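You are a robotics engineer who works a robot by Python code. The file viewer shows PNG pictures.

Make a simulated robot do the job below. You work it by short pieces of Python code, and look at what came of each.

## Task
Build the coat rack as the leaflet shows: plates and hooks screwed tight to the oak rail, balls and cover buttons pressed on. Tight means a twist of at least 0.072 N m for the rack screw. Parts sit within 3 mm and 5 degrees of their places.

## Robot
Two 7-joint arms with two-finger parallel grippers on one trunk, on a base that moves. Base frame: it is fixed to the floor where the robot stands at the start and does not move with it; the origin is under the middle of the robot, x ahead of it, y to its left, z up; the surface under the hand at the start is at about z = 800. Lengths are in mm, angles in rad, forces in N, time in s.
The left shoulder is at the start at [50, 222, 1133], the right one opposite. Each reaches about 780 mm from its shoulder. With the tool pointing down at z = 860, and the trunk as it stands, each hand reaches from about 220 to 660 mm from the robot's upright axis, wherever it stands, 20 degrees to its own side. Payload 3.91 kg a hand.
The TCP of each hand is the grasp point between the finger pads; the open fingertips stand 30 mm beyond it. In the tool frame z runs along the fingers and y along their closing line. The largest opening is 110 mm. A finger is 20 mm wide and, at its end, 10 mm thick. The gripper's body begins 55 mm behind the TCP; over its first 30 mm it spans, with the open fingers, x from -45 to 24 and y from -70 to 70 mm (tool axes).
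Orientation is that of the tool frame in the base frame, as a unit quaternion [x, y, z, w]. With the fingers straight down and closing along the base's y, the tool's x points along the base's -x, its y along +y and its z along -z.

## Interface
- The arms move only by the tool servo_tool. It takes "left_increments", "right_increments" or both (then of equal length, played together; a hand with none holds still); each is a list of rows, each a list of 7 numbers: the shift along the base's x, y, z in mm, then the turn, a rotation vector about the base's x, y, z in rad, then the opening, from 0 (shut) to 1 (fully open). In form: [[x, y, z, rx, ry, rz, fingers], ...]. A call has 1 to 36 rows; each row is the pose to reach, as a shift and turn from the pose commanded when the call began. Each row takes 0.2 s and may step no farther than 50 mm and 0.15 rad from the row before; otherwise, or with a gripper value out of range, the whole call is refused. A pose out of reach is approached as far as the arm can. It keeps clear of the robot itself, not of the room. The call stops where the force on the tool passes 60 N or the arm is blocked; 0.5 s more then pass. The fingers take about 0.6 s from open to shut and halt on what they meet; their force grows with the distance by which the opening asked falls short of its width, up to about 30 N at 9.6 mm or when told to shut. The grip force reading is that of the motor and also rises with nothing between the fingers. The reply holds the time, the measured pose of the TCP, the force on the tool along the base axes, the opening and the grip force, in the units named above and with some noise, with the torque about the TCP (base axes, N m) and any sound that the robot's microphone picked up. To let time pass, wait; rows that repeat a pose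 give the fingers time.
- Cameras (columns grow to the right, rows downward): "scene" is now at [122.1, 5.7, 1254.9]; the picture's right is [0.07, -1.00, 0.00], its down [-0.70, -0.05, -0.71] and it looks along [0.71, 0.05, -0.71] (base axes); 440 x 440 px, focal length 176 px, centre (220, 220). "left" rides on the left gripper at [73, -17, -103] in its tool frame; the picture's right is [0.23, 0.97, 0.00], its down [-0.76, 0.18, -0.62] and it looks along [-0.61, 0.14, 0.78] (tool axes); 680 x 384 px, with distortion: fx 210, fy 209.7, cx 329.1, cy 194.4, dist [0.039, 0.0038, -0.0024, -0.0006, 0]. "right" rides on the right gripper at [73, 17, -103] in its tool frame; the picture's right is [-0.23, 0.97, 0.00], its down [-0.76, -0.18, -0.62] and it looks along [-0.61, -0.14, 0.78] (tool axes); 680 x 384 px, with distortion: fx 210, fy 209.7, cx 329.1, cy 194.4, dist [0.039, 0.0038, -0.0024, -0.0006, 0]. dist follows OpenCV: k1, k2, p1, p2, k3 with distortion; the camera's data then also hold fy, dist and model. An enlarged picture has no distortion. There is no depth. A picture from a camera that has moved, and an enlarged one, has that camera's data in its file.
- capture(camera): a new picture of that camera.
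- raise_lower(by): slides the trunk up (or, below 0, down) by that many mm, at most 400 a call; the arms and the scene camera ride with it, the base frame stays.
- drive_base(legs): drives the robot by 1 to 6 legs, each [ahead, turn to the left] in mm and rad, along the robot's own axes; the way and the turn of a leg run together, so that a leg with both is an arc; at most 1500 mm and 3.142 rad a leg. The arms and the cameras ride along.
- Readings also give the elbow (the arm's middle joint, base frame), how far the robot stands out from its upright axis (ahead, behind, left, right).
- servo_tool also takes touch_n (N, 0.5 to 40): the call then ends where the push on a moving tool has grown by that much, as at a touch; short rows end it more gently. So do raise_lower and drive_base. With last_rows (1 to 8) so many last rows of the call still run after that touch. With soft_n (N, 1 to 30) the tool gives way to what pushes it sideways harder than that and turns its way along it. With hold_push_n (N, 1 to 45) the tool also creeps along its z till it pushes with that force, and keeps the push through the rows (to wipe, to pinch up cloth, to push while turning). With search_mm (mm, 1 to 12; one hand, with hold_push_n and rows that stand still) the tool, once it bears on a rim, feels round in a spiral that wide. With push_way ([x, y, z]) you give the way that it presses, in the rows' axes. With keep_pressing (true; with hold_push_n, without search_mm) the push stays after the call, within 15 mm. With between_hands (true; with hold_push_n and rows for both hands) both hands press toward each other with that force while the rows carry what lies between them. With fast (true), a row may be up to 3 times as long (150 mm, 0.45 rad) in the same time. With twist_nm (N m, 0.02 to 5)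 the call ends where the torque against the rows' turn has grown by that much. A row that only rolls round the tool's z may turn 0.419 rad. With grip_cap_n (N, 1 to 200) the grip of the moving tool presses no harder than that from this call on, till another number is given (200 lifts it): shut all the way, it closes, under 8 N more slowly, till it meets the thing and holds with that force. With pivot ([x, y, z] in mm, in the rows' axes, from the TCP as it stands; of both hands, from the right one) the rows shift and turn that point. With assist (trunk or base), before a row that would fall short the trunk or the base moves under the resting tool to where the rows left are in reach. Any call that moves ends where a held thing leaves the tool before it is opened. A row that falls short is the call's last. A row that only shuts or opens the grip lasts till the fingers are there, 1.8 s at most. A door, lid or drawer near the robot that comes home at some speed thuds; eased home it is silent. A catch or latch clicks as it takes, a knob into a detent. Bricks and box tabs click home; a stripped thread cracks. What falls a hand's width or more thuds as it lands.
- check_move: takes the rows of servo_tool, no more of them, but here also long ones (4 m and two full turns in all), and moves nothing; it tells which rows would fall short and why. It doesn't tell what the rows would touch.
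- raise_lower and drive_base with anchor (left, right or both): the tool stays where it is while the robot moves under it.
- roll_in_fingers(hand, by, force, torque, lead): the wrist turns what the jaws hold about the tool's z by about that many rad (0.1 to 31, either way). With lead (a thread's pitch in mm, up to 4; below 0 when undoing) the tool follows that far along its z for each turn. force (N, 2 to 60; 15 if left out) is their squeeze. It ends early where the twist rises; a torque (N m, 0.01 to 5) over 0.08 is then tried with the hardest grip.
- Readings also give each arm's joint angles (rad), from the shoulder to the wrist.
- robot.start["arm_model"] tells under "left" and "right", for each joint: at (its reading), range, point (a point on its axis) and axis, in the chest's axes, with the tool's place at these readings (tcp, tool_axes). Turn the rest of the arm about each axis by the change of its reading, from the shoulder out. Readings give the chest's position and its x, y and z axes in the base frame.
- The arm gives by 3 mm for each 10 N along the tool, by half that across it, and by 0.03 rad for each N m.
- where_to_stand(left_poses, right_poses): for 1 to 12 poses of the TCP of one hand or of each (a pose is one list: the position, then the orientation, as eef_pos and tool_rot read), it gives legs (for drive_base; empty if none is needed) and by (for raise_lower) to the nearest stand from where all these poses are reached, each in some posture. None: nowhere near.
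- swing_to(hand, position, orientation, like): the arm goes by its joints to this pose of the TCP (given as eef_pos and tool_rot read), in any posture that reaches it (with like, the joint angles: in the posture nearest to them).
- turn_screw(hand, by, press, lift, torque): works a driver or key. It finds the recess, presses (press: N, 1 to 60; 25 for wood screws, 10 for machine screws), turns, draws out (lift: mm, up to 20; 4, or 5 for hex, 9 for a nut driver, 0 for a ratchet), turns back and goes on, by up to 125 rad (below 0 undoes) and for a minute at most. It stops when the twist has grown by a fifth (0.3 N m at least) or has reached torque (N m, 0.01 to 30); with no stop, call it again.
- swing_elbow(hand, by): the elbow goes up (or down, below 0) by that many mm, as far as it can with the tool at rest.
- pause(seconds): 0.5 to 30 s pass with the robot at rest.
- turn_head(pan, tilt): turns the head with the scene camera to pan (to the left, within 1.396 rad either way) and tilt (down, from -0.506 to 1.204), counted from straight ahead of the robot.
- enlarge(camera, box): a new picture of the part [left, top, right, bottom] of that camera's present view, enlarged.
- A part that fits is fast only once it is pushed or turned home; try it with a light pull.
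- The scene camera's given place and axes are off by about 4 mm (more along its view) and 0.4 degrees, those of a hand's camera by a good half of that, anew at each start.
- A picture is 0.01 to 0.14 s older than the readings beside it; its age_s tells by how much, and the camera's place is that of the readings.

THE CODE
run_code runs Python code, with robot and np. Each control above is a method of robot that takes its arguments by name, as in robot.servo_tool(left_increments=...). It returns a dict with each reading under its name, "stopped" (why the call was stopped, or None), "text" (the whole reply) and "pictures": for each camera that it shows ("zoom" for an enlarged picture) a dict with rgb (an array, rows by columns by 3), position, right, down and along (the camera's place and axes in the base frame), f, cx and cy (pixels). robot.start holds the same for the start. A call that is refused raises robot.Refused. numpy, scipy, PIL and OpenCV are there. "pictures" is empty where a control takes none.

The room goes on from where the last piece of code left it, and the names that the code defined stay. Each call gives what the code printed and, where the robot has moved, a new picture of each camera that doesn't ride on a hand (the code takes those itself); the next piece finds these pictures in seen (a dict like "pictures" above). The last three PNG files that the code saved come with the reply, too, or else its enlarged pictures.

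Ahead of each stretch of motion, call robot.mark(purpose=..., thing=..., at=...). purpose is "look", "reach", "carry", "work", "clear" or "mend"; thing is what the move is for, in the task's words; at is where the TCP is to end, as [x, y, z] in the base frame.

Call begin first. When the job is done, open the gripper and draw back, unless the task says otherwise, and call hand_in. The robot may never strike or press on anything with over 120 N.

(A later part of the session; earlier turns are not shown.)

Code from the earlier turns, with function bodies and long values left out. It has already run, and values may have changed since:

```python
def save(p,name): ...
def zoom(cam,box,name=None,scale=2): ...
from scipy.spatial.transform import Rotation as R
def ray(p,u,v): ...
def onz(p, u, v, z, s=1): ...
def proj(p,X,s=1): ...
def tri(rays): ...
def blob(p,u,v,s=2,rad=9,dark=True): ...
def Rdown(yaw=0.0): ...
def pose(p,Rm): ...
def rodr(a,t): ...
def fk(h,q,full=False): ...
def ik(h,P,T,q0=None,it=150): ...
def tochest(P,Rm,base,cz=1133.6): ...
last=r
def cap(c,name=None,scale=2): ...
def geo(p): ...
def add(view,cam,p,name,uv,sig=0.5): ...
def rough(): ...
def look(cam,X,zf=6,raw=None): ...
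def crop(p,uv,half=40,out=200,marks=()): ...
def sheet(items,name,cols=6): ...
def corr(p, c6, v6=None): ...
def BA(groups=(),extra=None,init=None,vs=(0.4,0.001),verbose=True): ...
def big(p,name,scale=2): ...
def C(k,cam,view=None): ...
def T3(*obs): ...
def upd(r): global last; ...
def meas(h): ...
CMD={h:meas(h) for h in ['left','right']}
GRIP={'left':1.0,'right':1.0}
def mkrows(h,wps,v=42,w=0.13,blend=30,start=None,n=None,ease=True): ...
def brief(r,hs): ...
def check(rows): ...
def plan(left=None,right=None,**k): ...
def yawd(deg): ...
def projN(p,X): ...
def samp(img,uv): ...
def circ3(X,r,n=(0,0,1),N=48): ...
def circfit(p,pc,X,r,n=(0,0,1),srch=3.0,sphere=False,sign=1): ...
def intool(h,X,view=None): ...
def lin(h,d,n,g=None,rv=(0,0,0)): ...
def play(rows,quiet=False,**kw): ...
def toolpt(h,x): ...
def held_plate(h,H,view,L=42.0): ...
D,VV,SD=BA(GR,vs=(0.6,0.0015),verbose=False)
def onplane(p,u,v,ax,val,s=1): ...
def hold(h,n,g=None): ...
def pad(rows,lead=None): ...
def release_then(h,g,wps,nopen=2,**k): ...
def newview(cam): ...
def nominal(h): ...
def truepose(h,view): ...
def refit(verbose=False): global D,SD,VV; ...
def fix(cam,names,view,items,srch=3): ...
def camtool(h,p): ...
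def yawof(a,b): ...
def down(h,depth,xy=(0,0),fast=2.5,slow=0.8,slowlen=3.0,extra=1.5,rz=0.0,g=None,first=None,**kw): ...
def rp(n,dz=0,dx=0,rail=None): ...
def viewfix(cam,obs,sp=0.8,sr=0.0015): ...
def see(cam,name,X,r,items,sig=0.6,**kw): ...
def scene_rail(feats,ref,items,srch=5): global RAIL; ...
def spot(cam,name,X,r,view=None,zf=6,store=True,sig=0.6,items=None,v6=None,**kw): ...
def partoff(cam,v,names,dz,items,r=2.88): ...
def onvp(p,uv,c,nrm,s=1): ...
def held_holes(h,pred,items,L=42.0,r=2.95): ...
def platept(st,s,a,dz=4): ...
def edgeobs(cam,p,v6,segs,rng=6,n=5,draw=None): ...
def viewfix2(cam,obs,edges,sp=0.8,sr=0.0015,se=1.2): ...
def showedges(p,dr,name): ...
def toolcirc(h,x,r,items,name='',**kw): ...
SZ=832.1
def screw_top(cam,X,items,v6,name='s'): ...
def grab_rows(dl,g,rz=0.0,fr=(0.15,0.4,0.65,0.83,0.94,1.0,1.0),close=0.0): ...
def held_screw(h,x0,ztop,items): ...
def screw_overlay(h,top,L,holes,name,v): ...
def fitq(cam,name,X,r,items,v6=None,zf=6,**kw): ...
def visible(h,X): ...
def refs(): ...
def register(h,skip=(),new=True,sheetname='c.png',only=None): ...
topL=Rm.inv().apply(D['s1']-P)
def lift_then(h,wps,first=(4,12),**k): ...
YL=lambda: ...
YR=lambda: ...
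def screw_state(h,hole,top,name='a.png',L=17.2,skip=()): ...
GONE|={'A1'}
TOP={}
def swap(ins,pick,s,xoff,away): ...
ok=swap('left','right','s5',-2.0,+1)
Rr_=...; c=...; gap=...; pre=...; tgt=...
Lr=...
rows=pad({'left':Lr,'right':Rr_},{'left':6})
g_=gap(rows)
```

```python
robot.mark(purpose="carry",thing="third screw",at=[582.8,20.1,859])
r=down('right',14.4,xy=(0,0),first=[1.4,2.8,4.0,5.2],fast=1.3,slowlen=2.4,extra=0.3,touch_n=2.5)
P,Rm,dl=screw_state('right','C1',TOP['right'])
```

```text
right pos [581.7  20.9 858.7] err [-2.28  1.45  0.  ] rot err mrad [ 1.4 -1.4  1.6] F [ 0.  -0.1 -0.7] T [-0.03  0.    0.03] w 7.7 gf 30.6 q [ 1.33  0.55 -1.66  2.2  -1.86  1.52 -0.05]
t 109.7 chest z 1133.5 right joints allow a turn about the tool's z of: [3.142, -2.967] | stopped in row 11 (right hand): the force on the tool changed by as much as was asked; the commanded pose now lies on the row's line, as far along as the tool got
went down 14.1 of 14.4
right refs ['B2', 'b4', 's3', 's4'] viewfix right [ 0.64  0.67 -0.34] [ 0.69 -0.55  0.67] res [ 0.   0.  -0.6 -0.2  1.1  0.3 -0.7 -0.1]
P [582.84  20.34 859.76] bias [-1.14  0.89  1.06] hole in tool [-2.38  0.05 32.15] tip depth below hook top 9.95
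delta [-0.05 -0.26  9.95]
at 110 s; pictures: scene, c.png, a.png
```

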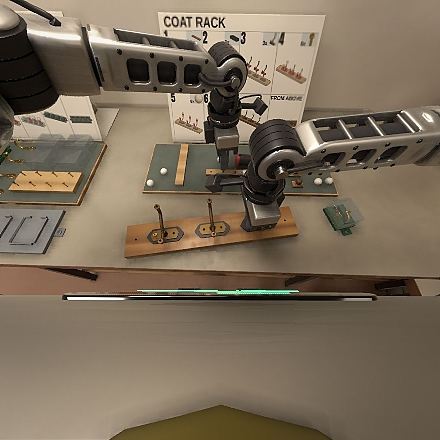

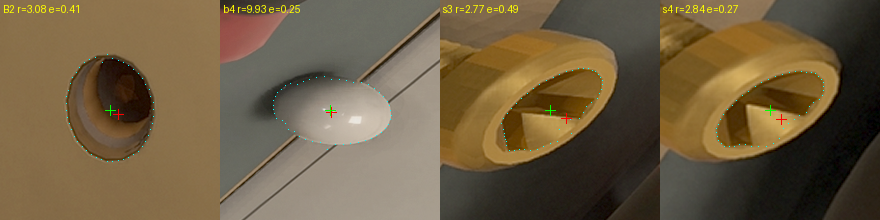

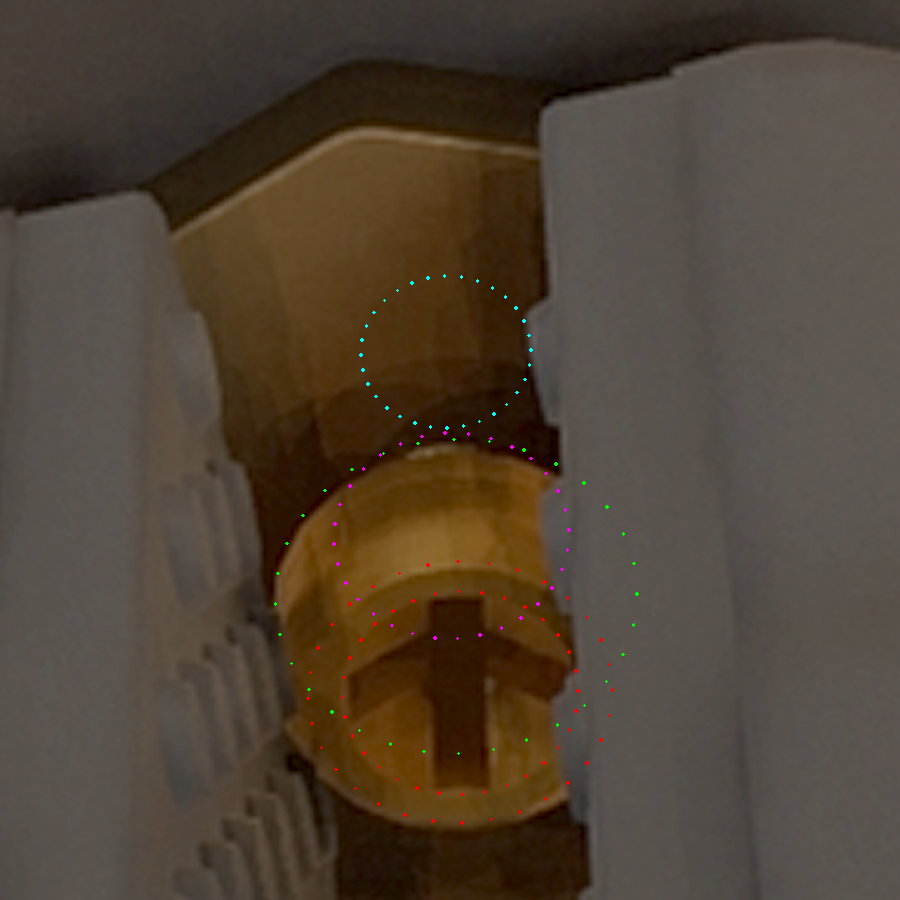

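```python
GONE|={'C1'}
def best(Lr,Rr_,need=90,late='right',maxd=12):
    for k in range(maxd):
        rows=pad({'left':Lr,'right':Rr_},{late:k});g_=gap(rows)
        if g_[1:-2].min()>=min(need,g_[0]-2,g_[-1]-2):break
    print('delay',k,'gaps',g_,check(rows)['text']);return rows,g_.min()
ok=swap('right','left','s2',-2.0,+1)
if ok:
    c=CMD['left'][0];tgt=rp('A2',8+3)-YL().apply(TOP['left']*[1,0,1]+[0,0,18])+[0.9,1.2,0.3]
    Lr=lift_then('left',[(c+[0,8,42],None,None),([745,178,900],YL(),None),([615,182,900],None,None),(tgt+[0,-6,26],None,None),(tgt+[0,0,10],None,None),(tgt,None,None)],blend=30,v=36)
    c=CMD['right'][0];pre=np.r_[D['s4'][:2],876]+[0.6,-0.9,2.0]
    Rr_=mkrows('right',[(c+[0,0,50],None,None),([670,-45,935],YR(),None),(pre+[-8,-6,25],None,None),(pre,None,None)],blend=22,v=36)
    rows,gm=best(Lr,Rr_)
    if gm>=85:
        robot.mark(purpose="carry",thing="fourth screw",at=[float(x) for x in tgt])
        r=play(rows)
        P,Rm,dl=screw_state('left','A2',TOP['left'])
```

```text
left refs ['B1', 'B2', 'b3', 's3', 's4'] viewfix left [-0.09  0.71  2.11] [-0.21  0.08 -1.  ] res [ 0.8 -0.2 -0.5 -0.2 -0.2 -0.6 -1.6  0.2  1.   0.7]
s2 [766.28  50.09 832.1 ] [-0.23  0.02  0.  ]
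grab [ -0.44  -2.66 -20.69]
left pos [765.4  48.2 855.9] err [-1.07 -0.61 -0.11] rot err mrad [-5.7  0.1 -1.2] F [ 0.6 -0.6  0.1] T [ 0.01 -0.01 -0.01] w 7.9 gf 30.5 q [ 1.53  0.12 -1.81  1.3  -1.54  1.32 -0.24]
right pos [582.3  27.1 890. ] err [-1.68  0.15  1.3 ] rot err mrad [-1.4 -1.4  1.6] F [-0.1  0.   0.2] T [ 0.    0.   -0.03] w 16.3 gf 0.1 q [ 1.39  0.53 -1.6   2.22 -1.77  1.57 -0.02]
t 111.8 chest z 1133.5 left joints allow a turn about the tool's z of: [2.618, -3.316] | right joints allow a turn about the tool's z of: [3.142, -2.967]
left refs ['B2', 'b3', 's4'] viewfix left [0.12 0.44 0.79] [ 0.05  0.04 -0.52] res [ 0.1 -0.3 -0.6 -0.4  0.1  0.6]
screw top in tool [-2.03 -0.57 23.84] bias [-0.87 -0.6  -0.06]
delay 11 gaps [ 91.  89.  88.  99. 107. 112. 113.  97.  78.  45.  24.  39.  75.  95. 119. 145. 160. 176. 181. 182.] every row is in reach
at 112 s; pictures: scene, b.png
```

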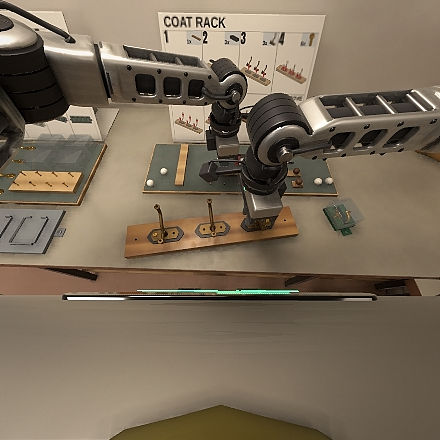

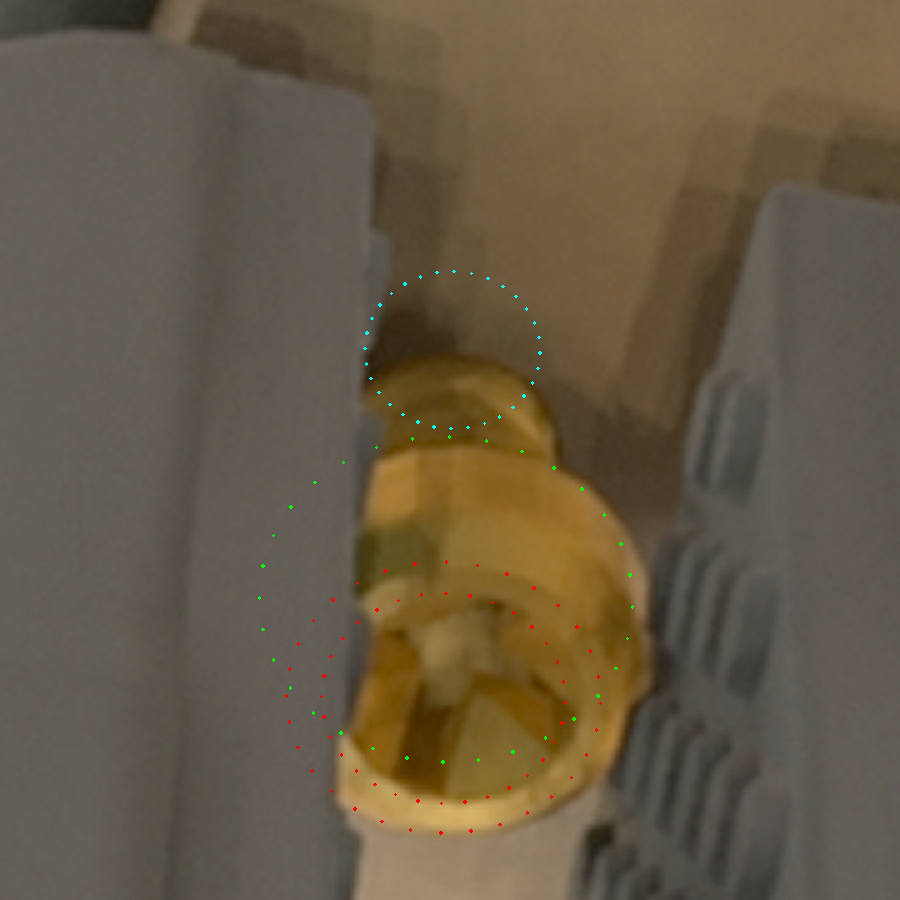

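```python
TOP['left'][1]=-0.15
c=CMD['right'][0]
Rr_=mkrows('right',[(c+[0,0,50],None,None),([605,-50,940],None,None),([715,-45,915],YR(),None),(pre+[0,-4,20],None,None),(pre,None,None)],blend=28,v=34)
rows,gm=best(Lr,Rr_,need=88,maxd=6)
if gm>=85:
    robot.mark(purpose="carry",thing="fourth screw",at=[float(x) for x in tgt])
    r=play(rows)
    P,Rm,dl=screw_state('left','A2',TOP['left'])
```

```text
delay 4 gaps [ 91.  89.  88.  99. 112. 133. 144. 119.  90.  99. 144. 178. 182. 182.] every row is in reach
left pos [591.5 204.7 872.3] err [ 0.77 -0.25 -0.45] rot err mrad [-4.3 -1.3 -1.2] F [-0.3  0.3  1.2] T [ 0.01 -0.01  0.01] w 7.9 gf 30.2 q [ 1.59  0.66 -1.91  2.36 -1.79  1.33  0.31]
right pos [752.7 -20.3 878.5] err [0.19 0.9  0.5 ] rot err mrad [-0.1 -2.8  1.6] F [-0.5 -0.1  0.7] T [-0.01 -0.03  0.02] w 16.3 gf 0.1 q [ 1.39  0.43 -1.54  1.53 -1.73  1.52 -0.62]
t 115.1 chest z 1134.4 left joints allow a turn about the tool's z of: [3.316, -2.793] | right joints allow a turn about the tool's z of: [3.665, -2.269]
left refs ['b1', 'b2'] viewfix left [-0.47  0.4  -0.45] [-0.12 -0.58 -0.38] res [ 0.  -0.1 -0.2  0.2]
P [591.81 205.18 872.15] bias [ 1.08  0.23 -0.6 ] hole in tool [-0.67  1.73 44.53] tip depth below hook top -2.7
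delta [-1.94 -1.3  -2.69]
at 115 s; pictures: scene, c.png, a.png
```

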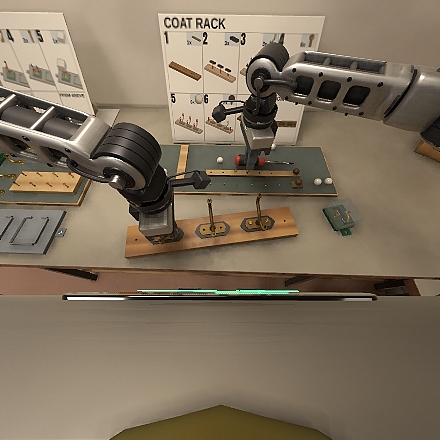

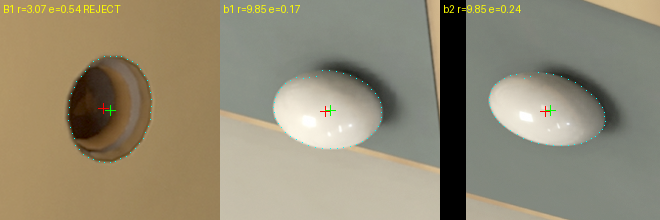

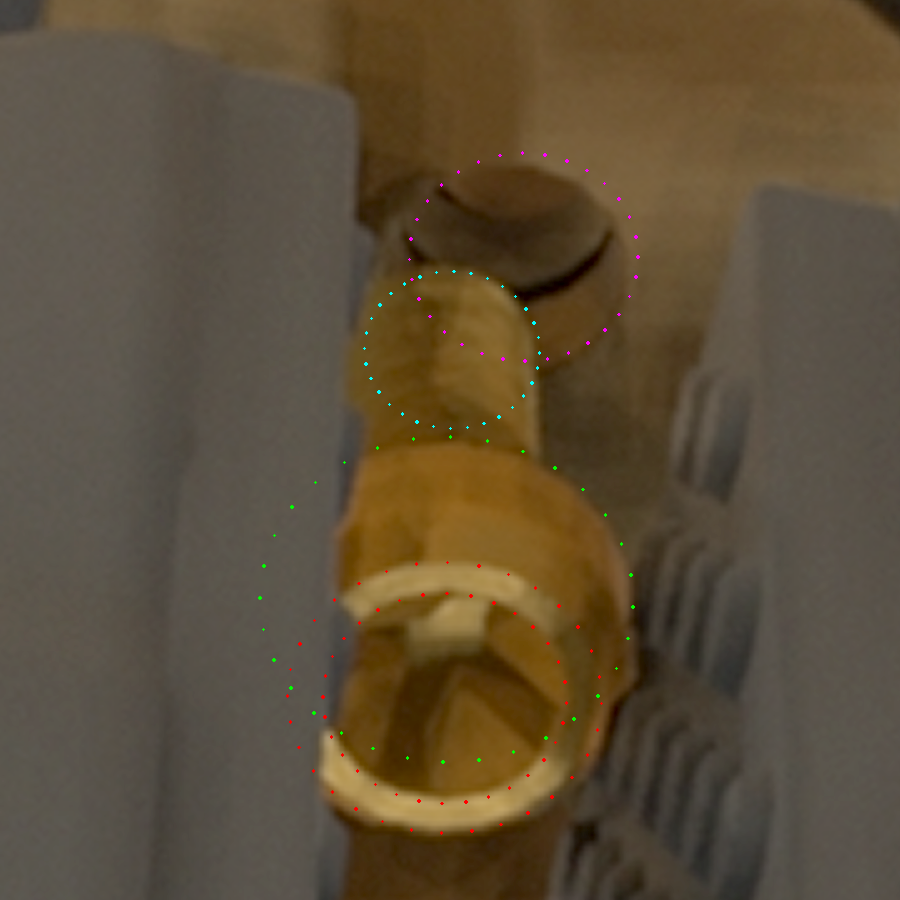

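```python
r=play({'left':np.array([[-1.9,-1.0,-0.6,0,0,0,0],[-1.9,-1.0,-1.4,0,0,0,0]])})
P,Rm,dl=screw_state('left','A2',TOP['left'])
```

```text
left pos [589.8 203.1 871.4] err [ 0.97 -0.85  0.05] rot err mrad [-4.3 -1.3 -1.2] F [-0.1  0.2  0.1] T [ 0.01  0.02 -0.01] w 7.9 gf 30.2 q [ 1.59  0.64 -1.91  2.37 -1.8   1.33  0.33]
t 115.7 chest z 1134.4 left joints allow a turn about the tool's z of: [3.316, -2.793]
left refs ['B1', 'b1', 'b2'] viewfix left [-0.36  1.08 -0.57] [-0.42 -0.92 -0.26] res [ 0.   0.  -0.1  0.  -0.2  0.2]
P [588.54 203.07 871.1 ] bias [-0.29 -0.88 -0.25] hole in tool [-2.87 -1.43 43.48] tip depth below hook top -1.64
delta [ 1.31  0.78 -1.64]
at 116 s; pictures: scene, c.png, a.png
```

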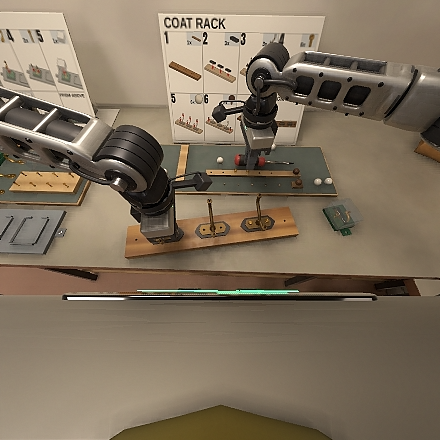

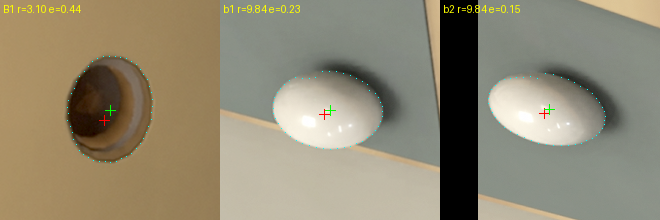

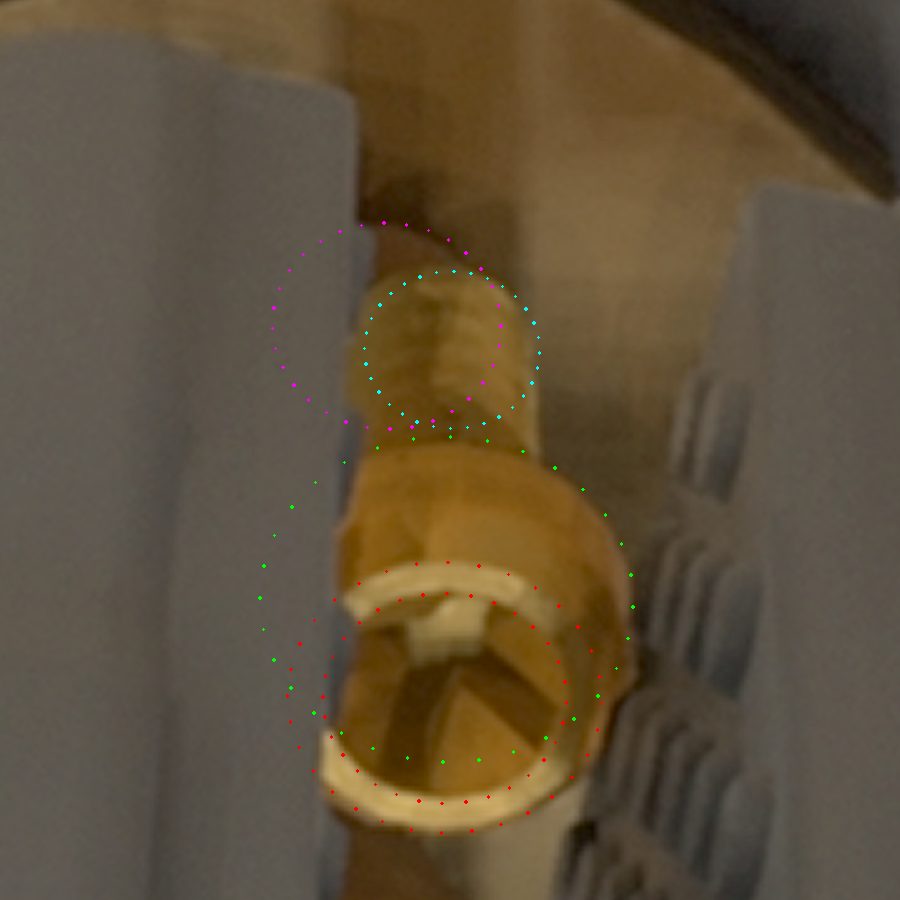

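```python
robot.mark(purpose="carry",thing="fourth screw",at=[589.7,203.9,859.3])
r=down('left',12.2,xy=(1.15,0.9),first=[0.2,0.8,1.8,2.9],fast=1.3,slowlen=2.4,extra=0.3,touch_n=2.5)
P,Rm,dl=screw_state('left','A2',TOP['left'])
```

```text
left pos [589.4 203.7 859.8] err [-0.58 -1.15 -0.  ] rot err mrad [-5.7  0.1 -1.2] F [ 0.4 -1.  -0.3] T [-0.02  0.   -0.01] w 7.9 gf 29.8 q [ 1.56  0.65 -1.93  2.35 -1.84  1.32  0.32]
t 118.9 chest z 1134.4 left joints allow a turn about the tool's z of: [3.316, -2.793] | stopped in row 13 (left hand): the force on the tool changed by as much as was asked; the commanded pose now lies on the row's line, as far along as the tool got
went down 11.6 of 12.2
left refs ['B1', 'b1'] viewfix left [-0.15  0.05 -0.64] [-0.08  0.25 -1.13] res [-0.  -0.1  0.1  0.6]
P [589.41 204.29 858.97] bias [-0.57 -0.56 -0.83] hole in tool [-1.59 -0.63 31.35] tip depth below hook top 10.48
delta [ 0.46 -0.41 10.49]
at 119 s; pictures: scene, c.png, a.png
```

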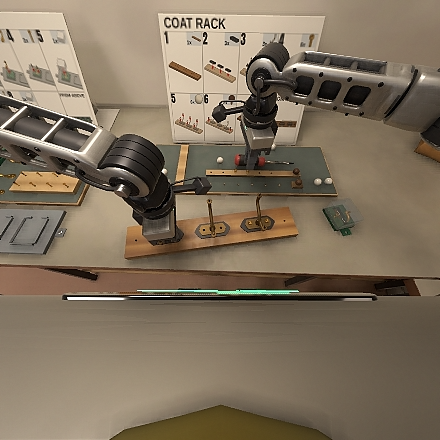

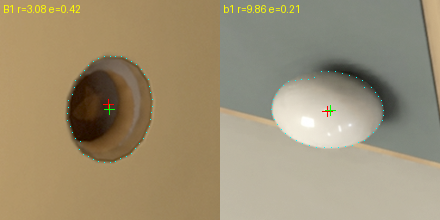

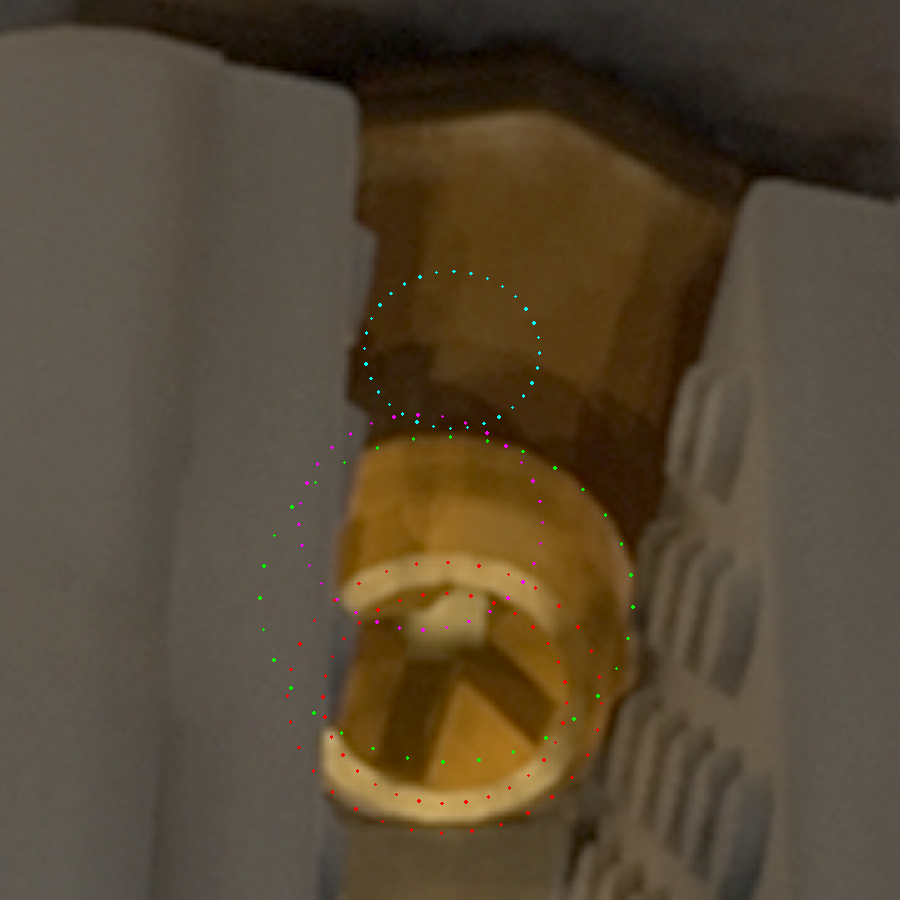

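```python
GONE|={'A2'}
hd=-0.187;FW=np.array([np.cos(hd),np.sin(hd),0]);LF=np.array([-np.sin(hd),np.cos(hd),0]);UP=np.array([0,0,1.])
dH=-np.cos(np.radians(40))*LF-np.sin(np.radians(40))*UP
def frame(z,x):
    z=np.array(z,float)/np.linalg.norm(z);x=np.array(x,float)-z*(np.array(x)@z);x/=np.linalg.norm(x)
    return R.from_matrix(np.array([x,np.cross(z,x),z]).T)
RLH=frame(dH,-FW)
ok=swap('left','right','s4',2.0,-1)
if ok:
    c=CMD['right'][0];tgt=rp('B2',8+2.5)-YR().apply(TOP['right']*[1,0,1]+[0,0,18])+[1.1,-0.7,0.4]
    Rr_=lift_then('right',[(c+[0,3,42],None,None),([655,58,900],YR(),None),([605,66,900],None,None),(tgt+[0,-6,26],None,None),(tgt+[0,0,12],None,None),(tgt+[0,0,4],None,None),(tgt,None,None)],blend=25,v=34)
    Rr_=np.vstack([Rr_[:-1],Rr_[-1]+[0,0,2,0,0,0,0],Rr_[-1]])
    c=CMD['left'][0]
    Lr=mkrows('left',[(c+[0,0,60],None,None),([650,290,1020],None,None),([680,330,1070],RLH,50)],blend=50,v=40)
    # turn all along the way after the first rise
    Lr=mkrows('left',[(c+[0,0,55],None,None),([680,330,1070],RLH,50)],blend=35,v=40)
    rows,gm=best(Lr,Rr_,need=100)
    if gm>=95:
        robot.mark(purpose="carry",thing="fifth screw",at=[float(x) for x in tgt])
        r=play(rows)
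        P,Rm,dl=screw_state('right','B2',TOP['right'])
```

```text
right refs ['E1', 'B2', 's3'] viewfix right [0.9  0.14 0.19] [-1.17  0.75  0.66] res [ 0.4  0.6  0.1 -0.5 -0.7  0.3]
s4 [752.52 -20.24 832.1 ] [0.61 0.06 0.  ]
grab [ -0.54  -2.   -22.59]
right pos [752.3 -20.9 855.8] err [0.33 2.3  0.39] rot err mrad [0.  0.  1.6] F [ 0.   0.1 -0.2] T [0.   0.03 0.  ] w 7.9 gf 30.0 q [ 1.36  0.43 -1.56  1.52 -1.76  1.48 -0.62]
left pos [589.2 197.  890. ] err [-0.78 -0.35  0.2 ] rot err mrad [-4.3 -1.3 -1.2] F [ 0.1 -0.2 -0.2] T [0.01 0.   0.  ] w 15.5 gf 0.1 q [ 1.62  0.63 -1.85  2.37 -1.73  1.36  0.33]
t 121.0 chest z 1134.4 left joints allow a turn about the tool's z of: [3.316, -2.618] | right joints allow a turn about the tool's z of: [3.665, -2.269]
right refs ['E1', 's3'] viewfix right [-0.85  0.97  0.64] [-0.76  0.8  -2.05] res [ 0.3  0.3 -0.7 -0.2]
screw top in tool [ 1.59 -0.28 23.95] bias [0.72 1.38 0.65]
delay 0 gaps [191. 205. 207. 187. 166. 150. 131. 121. 117. 117. 129. 141. 154. 166. 179. 188. 193.] left hand would fall short: row 6, 7, 8 (row 6: joint 4 at its end (1 is at the shoulder); short by 13.0 mm and 0.122 rad; another posture of the arm reaches the last pose; with assist the robot looks for a place from which the rows are in reach)
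left pos [612.9 228.7 976.2] err [ -67.1 -101.3  -93.8] rot err mrad [ 575.8  458.8 1193.5] F [-0.6  0.1 -1.1] T [0.02 0.01 0.  ] w 27.2 gf 0.1 q [ 1.77  0.99 -1.65  2.51 -1.58  1.33 -0.29]
right pos [683.2  36.6 902.2] err [ 96.66 -51.98  29.74] rot err mrad [0.  0.  1.6] F [0.1 0.4 0.4] T [-0.04  0.02  0.04] w 7.9 gf 30.2 q [ 1.41  0.4  -1.53  1.82 -1.72  1.58 -0.3 ]
t 122.9 chest z 1134.4 left hand out of reach, approached as far as the arm can: row 6 (row 6: joint 4 at its end (1 is at the shoulder); short by 14.0 mm and 0.122 rad) | left joints allow a turn about the tool's z of: [2.618, -3.142] | right joints allow a turn about the tool's z of: [3.316, -2.618]
right refs ['B1', 'b3', 's3'] viewfix right [-0.98  0.57  0.9 ] [-0.72 -1.19  0.05] res [-0.  -0.1 -0.8 -0.   0.3  0.4]
P [682.8   36.35 901.1 ] bias [ 96.26 -52.22  28.64] hole in tool [ 50.83 -99.18  73.4 ] tip depth below hook top -31.44
delta [-96.98  52.86 -31.54]
at 123 s; pictures: scene, b.png, c.png, a.png
```

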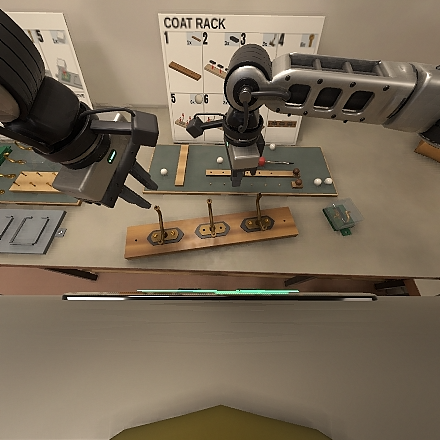

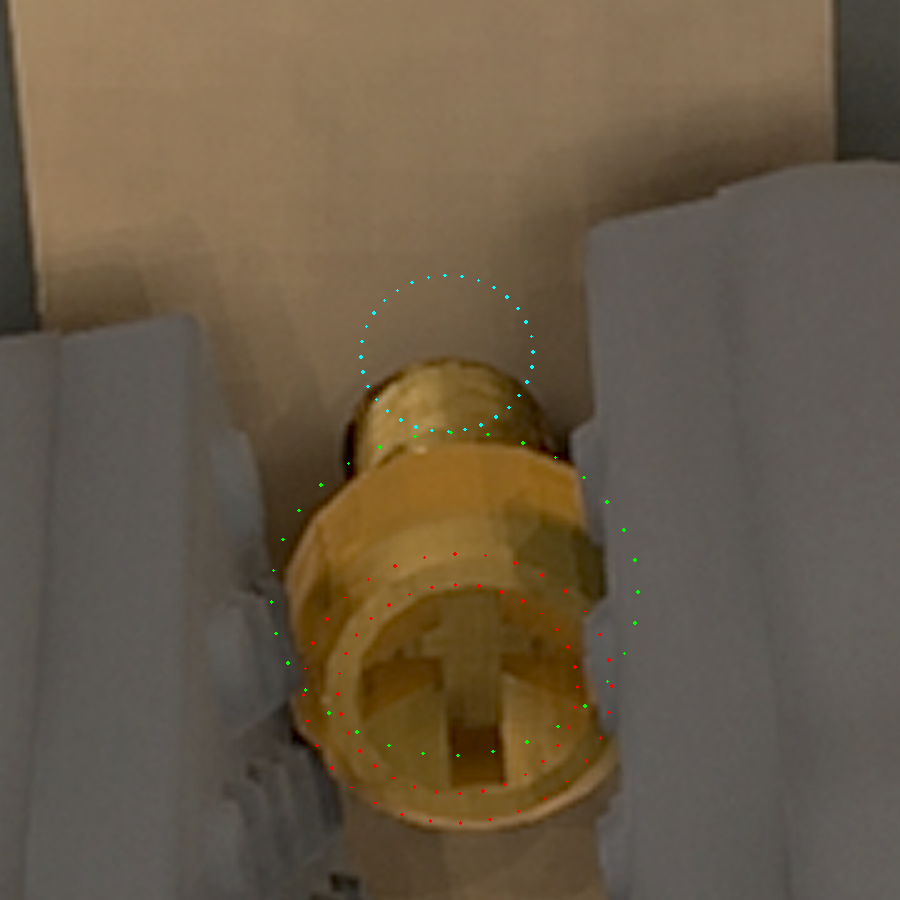

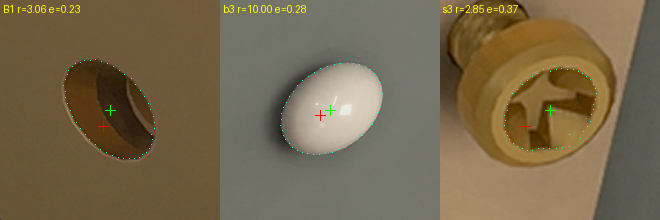

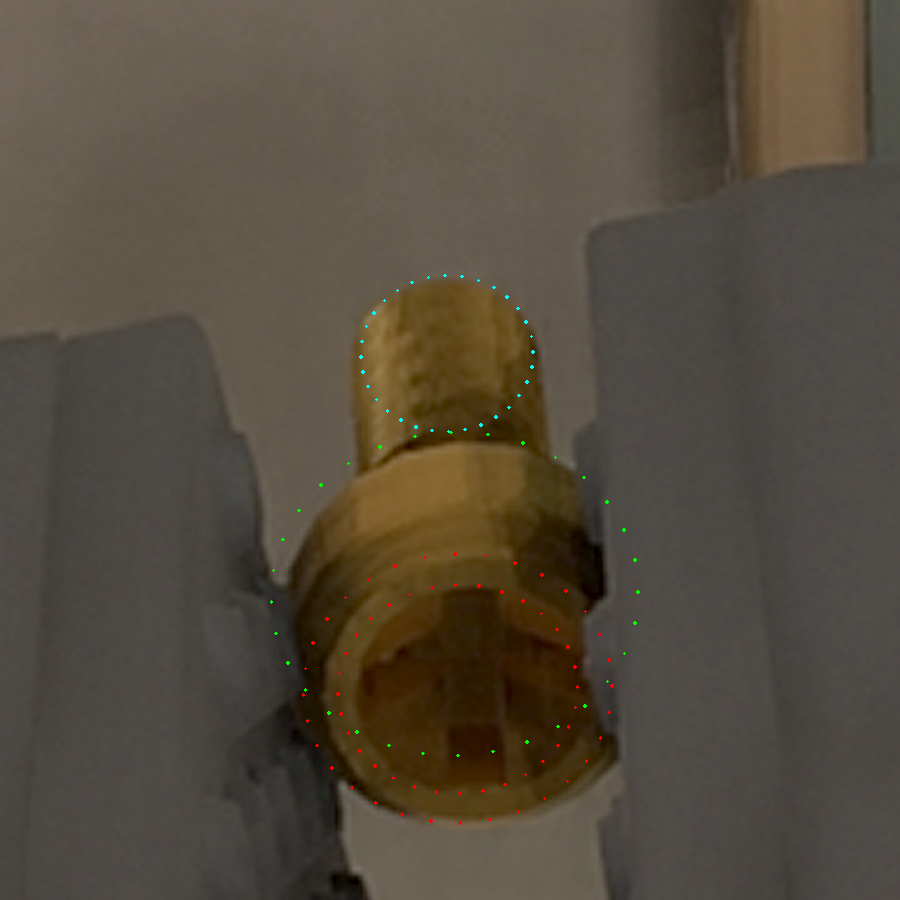

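```python
CMD['right']=(CMD['right'][0]-rows['right'][-1,:3]+rows['right'][5,:3],CMD['right'][1]);print(CMD['right'][0],P)
CMD['left']=meas('left');GRIP['left']=float(rows['left'][5,6])
TOP['right'][1]=-0.2
base=[304.7,148.3,-0.187]
def qik(h,P,Rm,cz=1134,q0=None,b=None):
    q,ep,er=ik(h,*tochest(P,Rm,b or base,cz),q0=last[h+'_joint angles'] if q0 is None else q0,it=300);return q,round(ep,1),round(er,3)
for n in ['A1','A2','B1','C2']:
    for tz in [985,1000]:print(n,tz,qik('left',np.r_[rp(n)[:2],tz],Rdown(0.9)))
print('standby',qik('left',[680,330,1070],RLH))
for G in [[640,70,1010],[680,60,1010],[700,40,1000]]:
    G=np.array(G,float);print(G,qik('left',G-60*dH,RLH),qik('left',G-170*dH,RLH))
t=mkrows('left',[([660,250,1000],Rdown(0.9),None),(np.r_[rp('A1')[:2],1000],None,None)]);print(check({'left':t})['text'])
t=mkrows('left',[([660,250,1000],Rdown(0.9),None),(np.r_[rp('A1')[:2],985],None,None)]);print(check({'left':t})['text'])
```

```text
[681.08  36.97 899.3 ] [682.8   36.35 901.1 ]
A1 985 (array([ 1.84,  0.88, -1.65,  2.48, -1.37,  1.52, -0.47]), np.float64(0.0), np.float64(0.0))
A1 1000 (array([ 1.87,  0.88, -1.61,  2.47, -1.31,  1.54, -0.48]), np.float64(0.0), np.float64(0.0))
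A2 985 (array([ 1.82,  0.69, -1.64,  2.4 , -1.37,  1.49, -0.36]), np.float64(0.0), np.float64(0.0))
A2 1000 (array([ 1.86,  0.7 , -1.61,  2.39, -1.31,  1.51, -0.37]), np.float64(0.0), np.float64(0.0))
B1 985 (array([ 1.81,  0.41, -1.62,  2.21, -1.37,  1.47, -0.26]), np.float64(0.0), np.float64(0.0))
B1 1000 (array([ 1.84,  0.41, -1.6 ,  2.2 , -1.33,  1.49, -0.27]), np.float64(0.0), np.float64(0.0))
C2 985 (array([ 1.78, -0.12, -1.61,  1.65, -1.37,  1.5 , -0.3 ]), np.float64(0.0), np.float64(0.0))
C2 1000 (array([ 1.81, -0.11, -1.59,  1.64, -1.34,  1.51, -0.31]), np.float64(0.0), np.float64(0.0))
standby (array([ 1.74,  1.53, -1.54,  2.05, -0.71,  1.3 , -2.65]), np.float64(0.0), np.float64(0.0))
[ 640.   70. 1010.] (array([ 1.57,  0.92, -1.43,  2.21, -1.21,  0.85, -1.94]), np.float64(0.0), np.float64(0.0)) (array([ 1.69,  1.16, -1.31,  2.14, -0.86,  1.1 , -2.16]), np.float64(0.0), np.float64(0.0))
[ 680.   60. 1010.] (array([ 1.54,  0.85, -1.41,  2.04, -1.16,  0.9 , -2.05]), np.float64(0.0), np.float64(0.0)) (array([ 1.66,  1.06, -1.31,  1.98, -0.88,  1.14, -2.22]), np.float64(0.0), np.float64(0.0))
[ 700.   40. 1000.] (array([ 1.52,  0.76, -1.41,  1.94, -1.17,  0.9 , -2.09]), np.float64(0.0), np.float64(0.0)) (array([ 1.63,  0.97, -1.31,  1.91, -0.92,  1.13, -2.23]), np.float64(0.0), np.float64(0.0))
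every row is in reach
every row is in reach
at 123 s; pictures: scene
```

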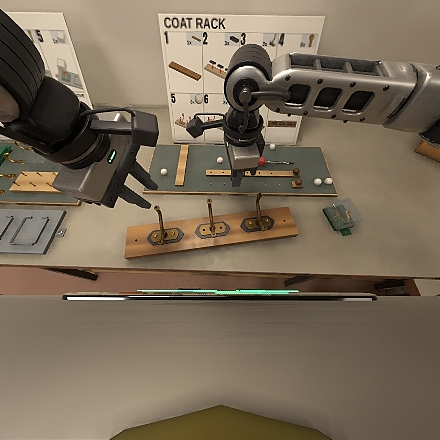

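```python
def okrows(rows):
    t=check(rows)['text']
    if not t.startswith('every row'):print(t)
    return t.startswith('every row')
Rr_=mkrows('right',[([640,60,900],YR(),None),([603,68,900],None,None),(tgt+[0,-6,26],None,None),(tgt+[0,0,12],None,None),(tgt,None,None)],blend=22,v=30)
Rr_=np.vstack([Rr_[:-1],Rr_[-1]+[0,0,2.5,0,0,0,0],Rr_[-1]])
R0=CMD['left'][1];Rmid=R.from_rotvec((RLH*R0.inv()).as_rotvec()*0.4)*R0
Lr=mkrows('left',[([680,275,1015],Rmid,40),([700,310,1070],RLH,50)],blend=35,v=36)
rows,gm=best(Lr,Rr_,need=100)
if gm>=95 and okrows(rows):
    robot.mark(purpose="carry",thing="fifth screw",at=[float(x) for x in tgt])
    r=play(rows)
    P,Rm,dl=screw_state('right','B2',TOP['right'])
```

```text
delay 0 gaps [131. 120. 117. 122. 125. 136. 145. 153. 161. 169. 176. 182. 185.] every row is in reach
left pos [ 701.1  310.3 1072.4] err [1.1 0.3 2.4] rot err mrad [ 0.   7.9 -4.6] F [-0.3 -0.2 -0.9] T [-0.02 -0.01 -0.01] w 50.0 gf 0.0 q [ 1.62  1.43 -1.42  1.99 -0.74  1.28 -2.62]
right pos [585.7  89.6 874.5] err [-0.84  1.02  2.04] rot err mrad [0.  0.  1.6] F [ 0.4 -0.1 -0.2] T [ 0.    0.01 -0.02] w 7.9 gf 30.1 q [ 1.33  0.29 -1.61  2.08 -1.83  1.59  0.07]
t 125.8 chest z 1134.4 left joints allow a turn about the tool's z of: [0.349, -5.585] | right joints allow a turn about the tool's z of: [2.967, -3.142]
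right refs ['B1', 'b3', 'b4'] viewfix right [0.62 0.09 0.29] [ 0.23 -0.04 -0.16] res [ 0.1  0.1  0.2 -0.4 -0.5  0.1]
P [587.45  89.31 873.41] bias [0.91 0.73 0.95] hole in tool [ 1.42 -2.   45.8 ] tip depth below hook top -3.85
delta [-1.79 -0.11 -3.85]
at 126 s; pictures: scene, c.png, a.png
```

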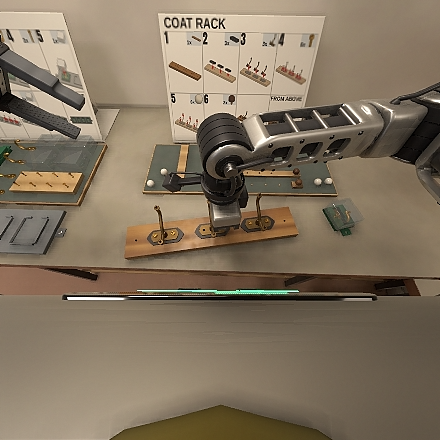

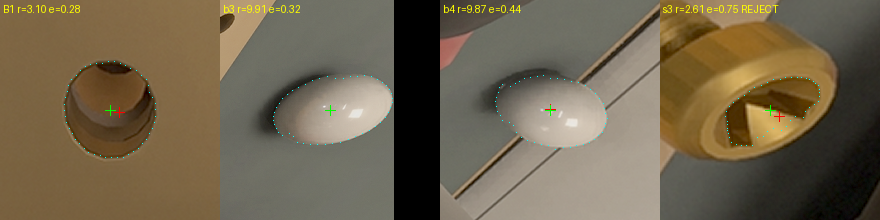

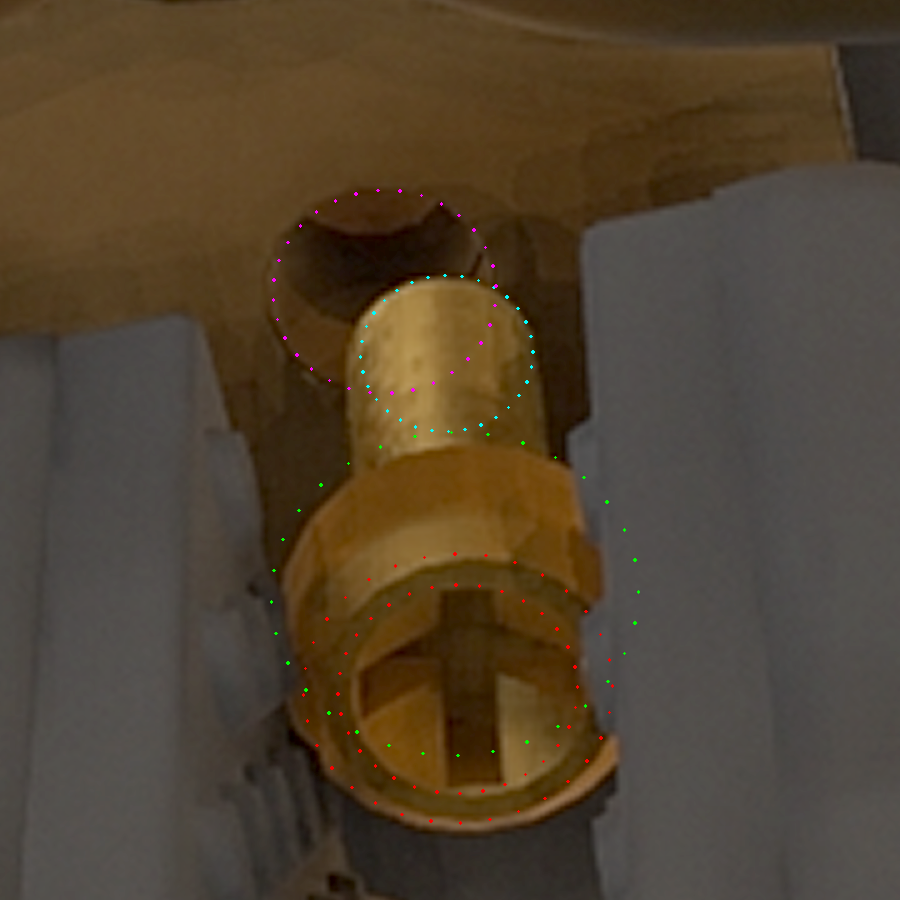

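```python
r=play({'right':np.array([[-1.5,-0.1,-1.0,0,0,0,0],[-1.5,-0.1,-2.0,0,0,0,0],[-1.5,-0.1,-2.6,0,0,0,0]])})
P,Rm,dl=screw_state('right','B2',TOP['right'])
if np.linalg.norm(dl[:2])<0.9:
    robot.mark(purpose="carry",thing="fifth screw",at=[float(x) for x in P+dl+[0,0,-10.4]])
    xy=dl[:2] if np.linalg.norm(dl[:2])>0.3 else np.zeros(2)
    r=down('right',-dl[2]+10.6,xy=xy,first=[0.5,1.5,2.7],fast=1.3,slowlen=2.4,extra=0.3,touch_n=2.5)
    P,Rm,dl=screw_state('right','B2',TOP['right'],name='b.png')
```

```text
right pos [583.3  90.6 870.4] err [-1.74  2.12  0.54] rot err mrad [ 0.   0.  -1.2] F [-0.3  0.8 -0.3] T [ 0.   -0.01 -0.03] w 7.9 gf 30.5 q [ 1.32  0.29 -1.62  2.09 -1.84  1.58  0.07]
t 126.6 chest z 1134.4 right joints allow a turn about the tool's z of: [3.142, -3.142]
right refs ['B1'] viewfix right [0.03 0.25 0.11] [-0.15  0.02  0.  ] res [0. 0.]
P [585.1   89.68 870.59] bias [0.06 1.21 0.72] hole in tool [ 1.15  0.4  42.98] tip depth below hook top -1.02
delta [ 0.58 -0.47 -1.02]
right pos [585.1  89.8 860.3] err [-0.52  1.79  0.  ] rot err mrad [ 1.4 -1.4 -1.2] F [0.8 0.3 0.1] T [ 0.   -0.02 -0.01] w 7.9 gf 30.1 q [ 1.3   0.3  -1.64  2.08 -1.87  1.57  0.07]
t 129.8 chest z 1134.4 right joints allow a turn about the tool's z of: [3.142, -3.142] | stopped in row 13 (right hand): the force on the tool changed by as much as was asked; the commanded pose now lies on the row's line, as far along as the tool got
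went down 10.1 of 11.62
right refs ['B1'] viewfix right [ 0.7  -0.25 -0.08] [0.13 0.3  0.14] res [ 0.1 -0. ]
P [585.27  89.81 859.78] bias [-0.35  1.8  -0.52] hole in tool [ 0.95  0.22 32.18] tip depth below hook top 9.78
delta [ 0.36 -0.67  9.78]
at 130 s; pictures: scene, a.png, c.png, b.png
```

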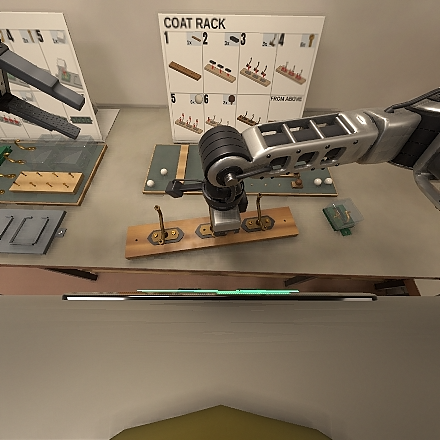

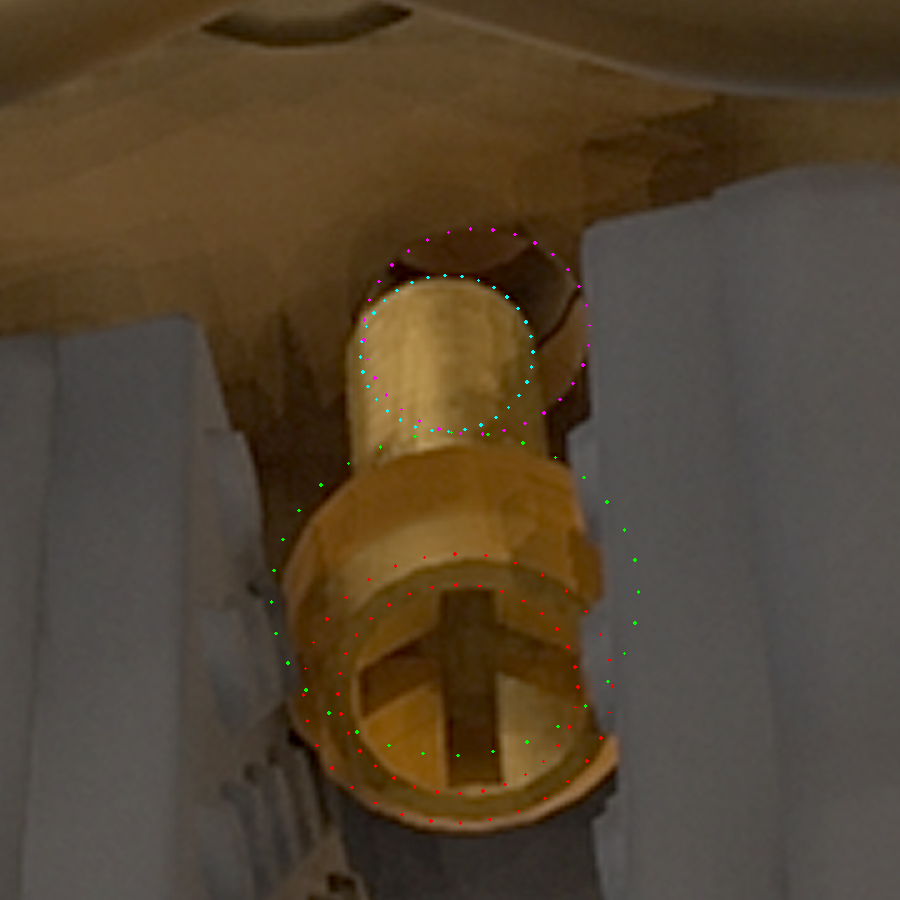

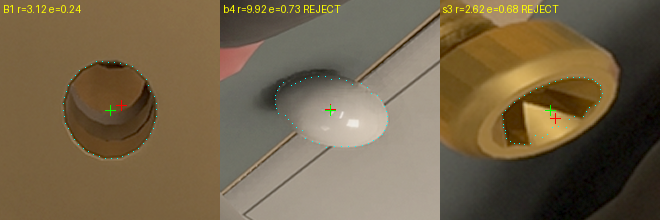

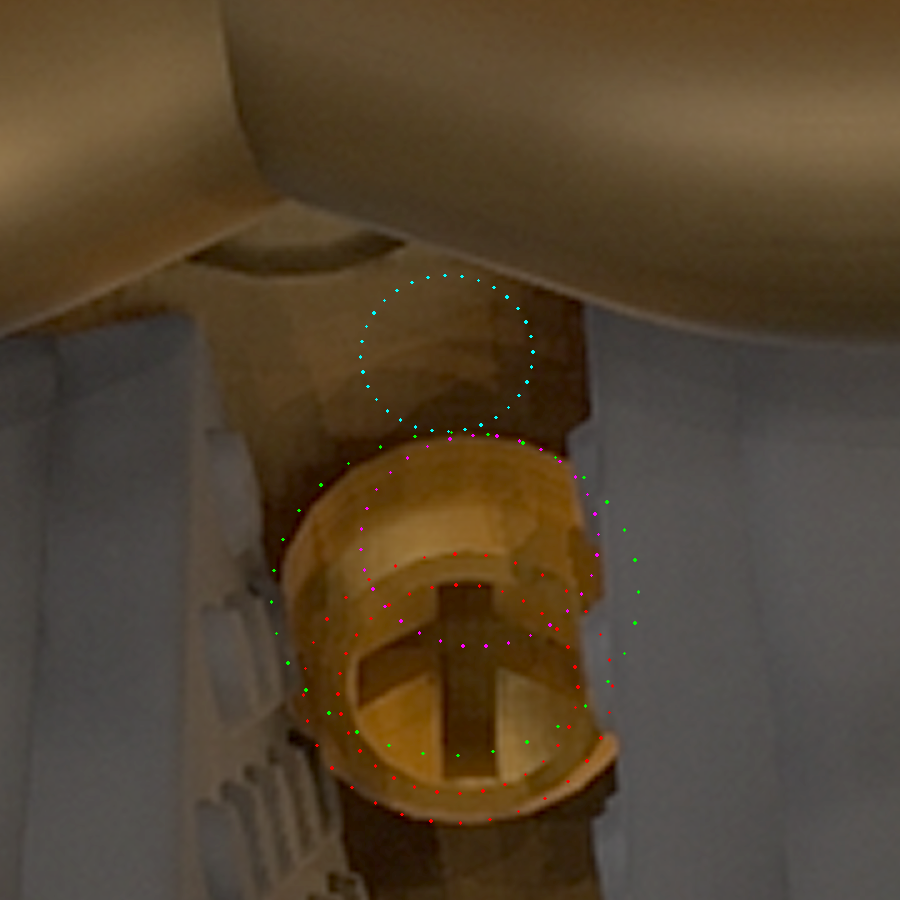

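```python
GONE|={'B2'}
c=CMD['right'][0];pre=np.r_[D['s3'][:2],874]+[0,-1.4,0]
Rr_=release_then('right',15.5,[(c+[0,-3,14],None,None),(c+[15,-28,40],None,None),(pre+[-30,10,26],YR(),16.5),(pre,None,None)],blend=18,v=34)
rows={'right':Rr_}
if okrows(rows):
    robot.mark(purpose="reach",thing="sixth screw",at=[float(x) for x in pre])
    r=play(rows)
    ok=swap(None,'right','s3',-2.0,0)
    c=CMD['right'][0];tgt=rp('B1',8+2.0)-YR().apply(TOP['right']*[1,0,1]+[0,0,18])+[0.0,-1.4,-0.3]
    Rr_=lift_then('right',[(c+[0,5,42],None,None),([670,152,900],YR(),None),([605,156,900],None,None),(tgt+[0,5,26],None,None),(tgt+[0,0,12],None,None),(tgt,None,None)],blend=25,v=34)
    Rr_=np.vstack([Rr_[:-1],Rr_[-1]+[0,0,2.5,0,0,0,0],Rr_[-1]])
    rows={'right':Rr_};print(gap(pad({'left':hold('left',1),'right':Rr_})))
    if ok and okrows(rows):
        robot.mark(purpose="carry",thing="sixth screw",at=[float(x) for x in tgt])
        r=play(rows)
        P,Rm,dl=screw_state('right','B1',TOP['right'])
```

```text
right pos [756.1  14.3 873.3] err [-3.35  0.76 -0.7 ] rot err mrad [ 1.4 -1.4  4.4] F [ 0.  -0.9  0.6] T [0.01 0.02 0.02] w 15.8 gf 0.1 q [ 1.38  0.33 -1.54  1.47 -1.75  1.52 -0.58]
t 132.6 chest z 1134.4 right joints allow a turn about the tool's z of: [3.84, -2.443]
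right refs ['b3'] viewfix right [ 0.49  0.17 -0.07] [-0.07  0.25  0.16] res [0.2 0.1]
s3 [759.05  15.04 832.1 ] [-0.4  0.1  0. ]
grab [  1.1    2.78 -16.95]
right pos [758.6  18.2 855.5] err [-1.95  1.88 -1.55] rot err mrad [ 1.4 -1.4  4.4] F [ 0.4 -0.3  0.2] T [-0.01  0.01 -0.02] w 7.8 gf 30.3 q [ 1.36  0.31 -1.56  1.44 -1.77  1.49 -0.59]
t 134.5 chest z 1134.4 right joints allow a turn about the tool's z of: [3.665, -2.443]
right refs ['b3'] viewfix right [0.15 0.34 0.1 ] [-0.18  0.05  0.09] res [0.  0.1]
screw top in tool [-3.11 -0.91 24.67] bias [-0.54  1.82 -0.28]
[245. 242. 235. 208. 180. 152. 126. 103.  95. 107. 130. 148. 152. 153.]
right pos [586.2 135.7 872.6] err [-1.03  1.16  0.62] rot err mrad [ 1.4 -1.4  4.4] F [-0.4  0.   0.4] T [-0.01 -0.03  0.  ] w 7.8 gf 30.1 q [ 1.33  0.13 -1.63  1.97 -1.82  1.58  0.12]
t 137.7 chest z 1134.4 right joints allow a turn about the tool's z of: [2.967, -3.142]
right refs ['b3'] viewfix right [ 0.19  0.19 -0.22] [-0.11  0.32  0.18] res [0.1 0.1]
P [586.77 134.97 870.87] bias [-0.46  0.42 -1.11] hole in tool [-2.1   0.37 43.27] tip depth below hook top -0.6
delta [ 1.32  0.96 -0.6 ]
at 138 s; pictures: scene, b.png, c.png, a.png
```

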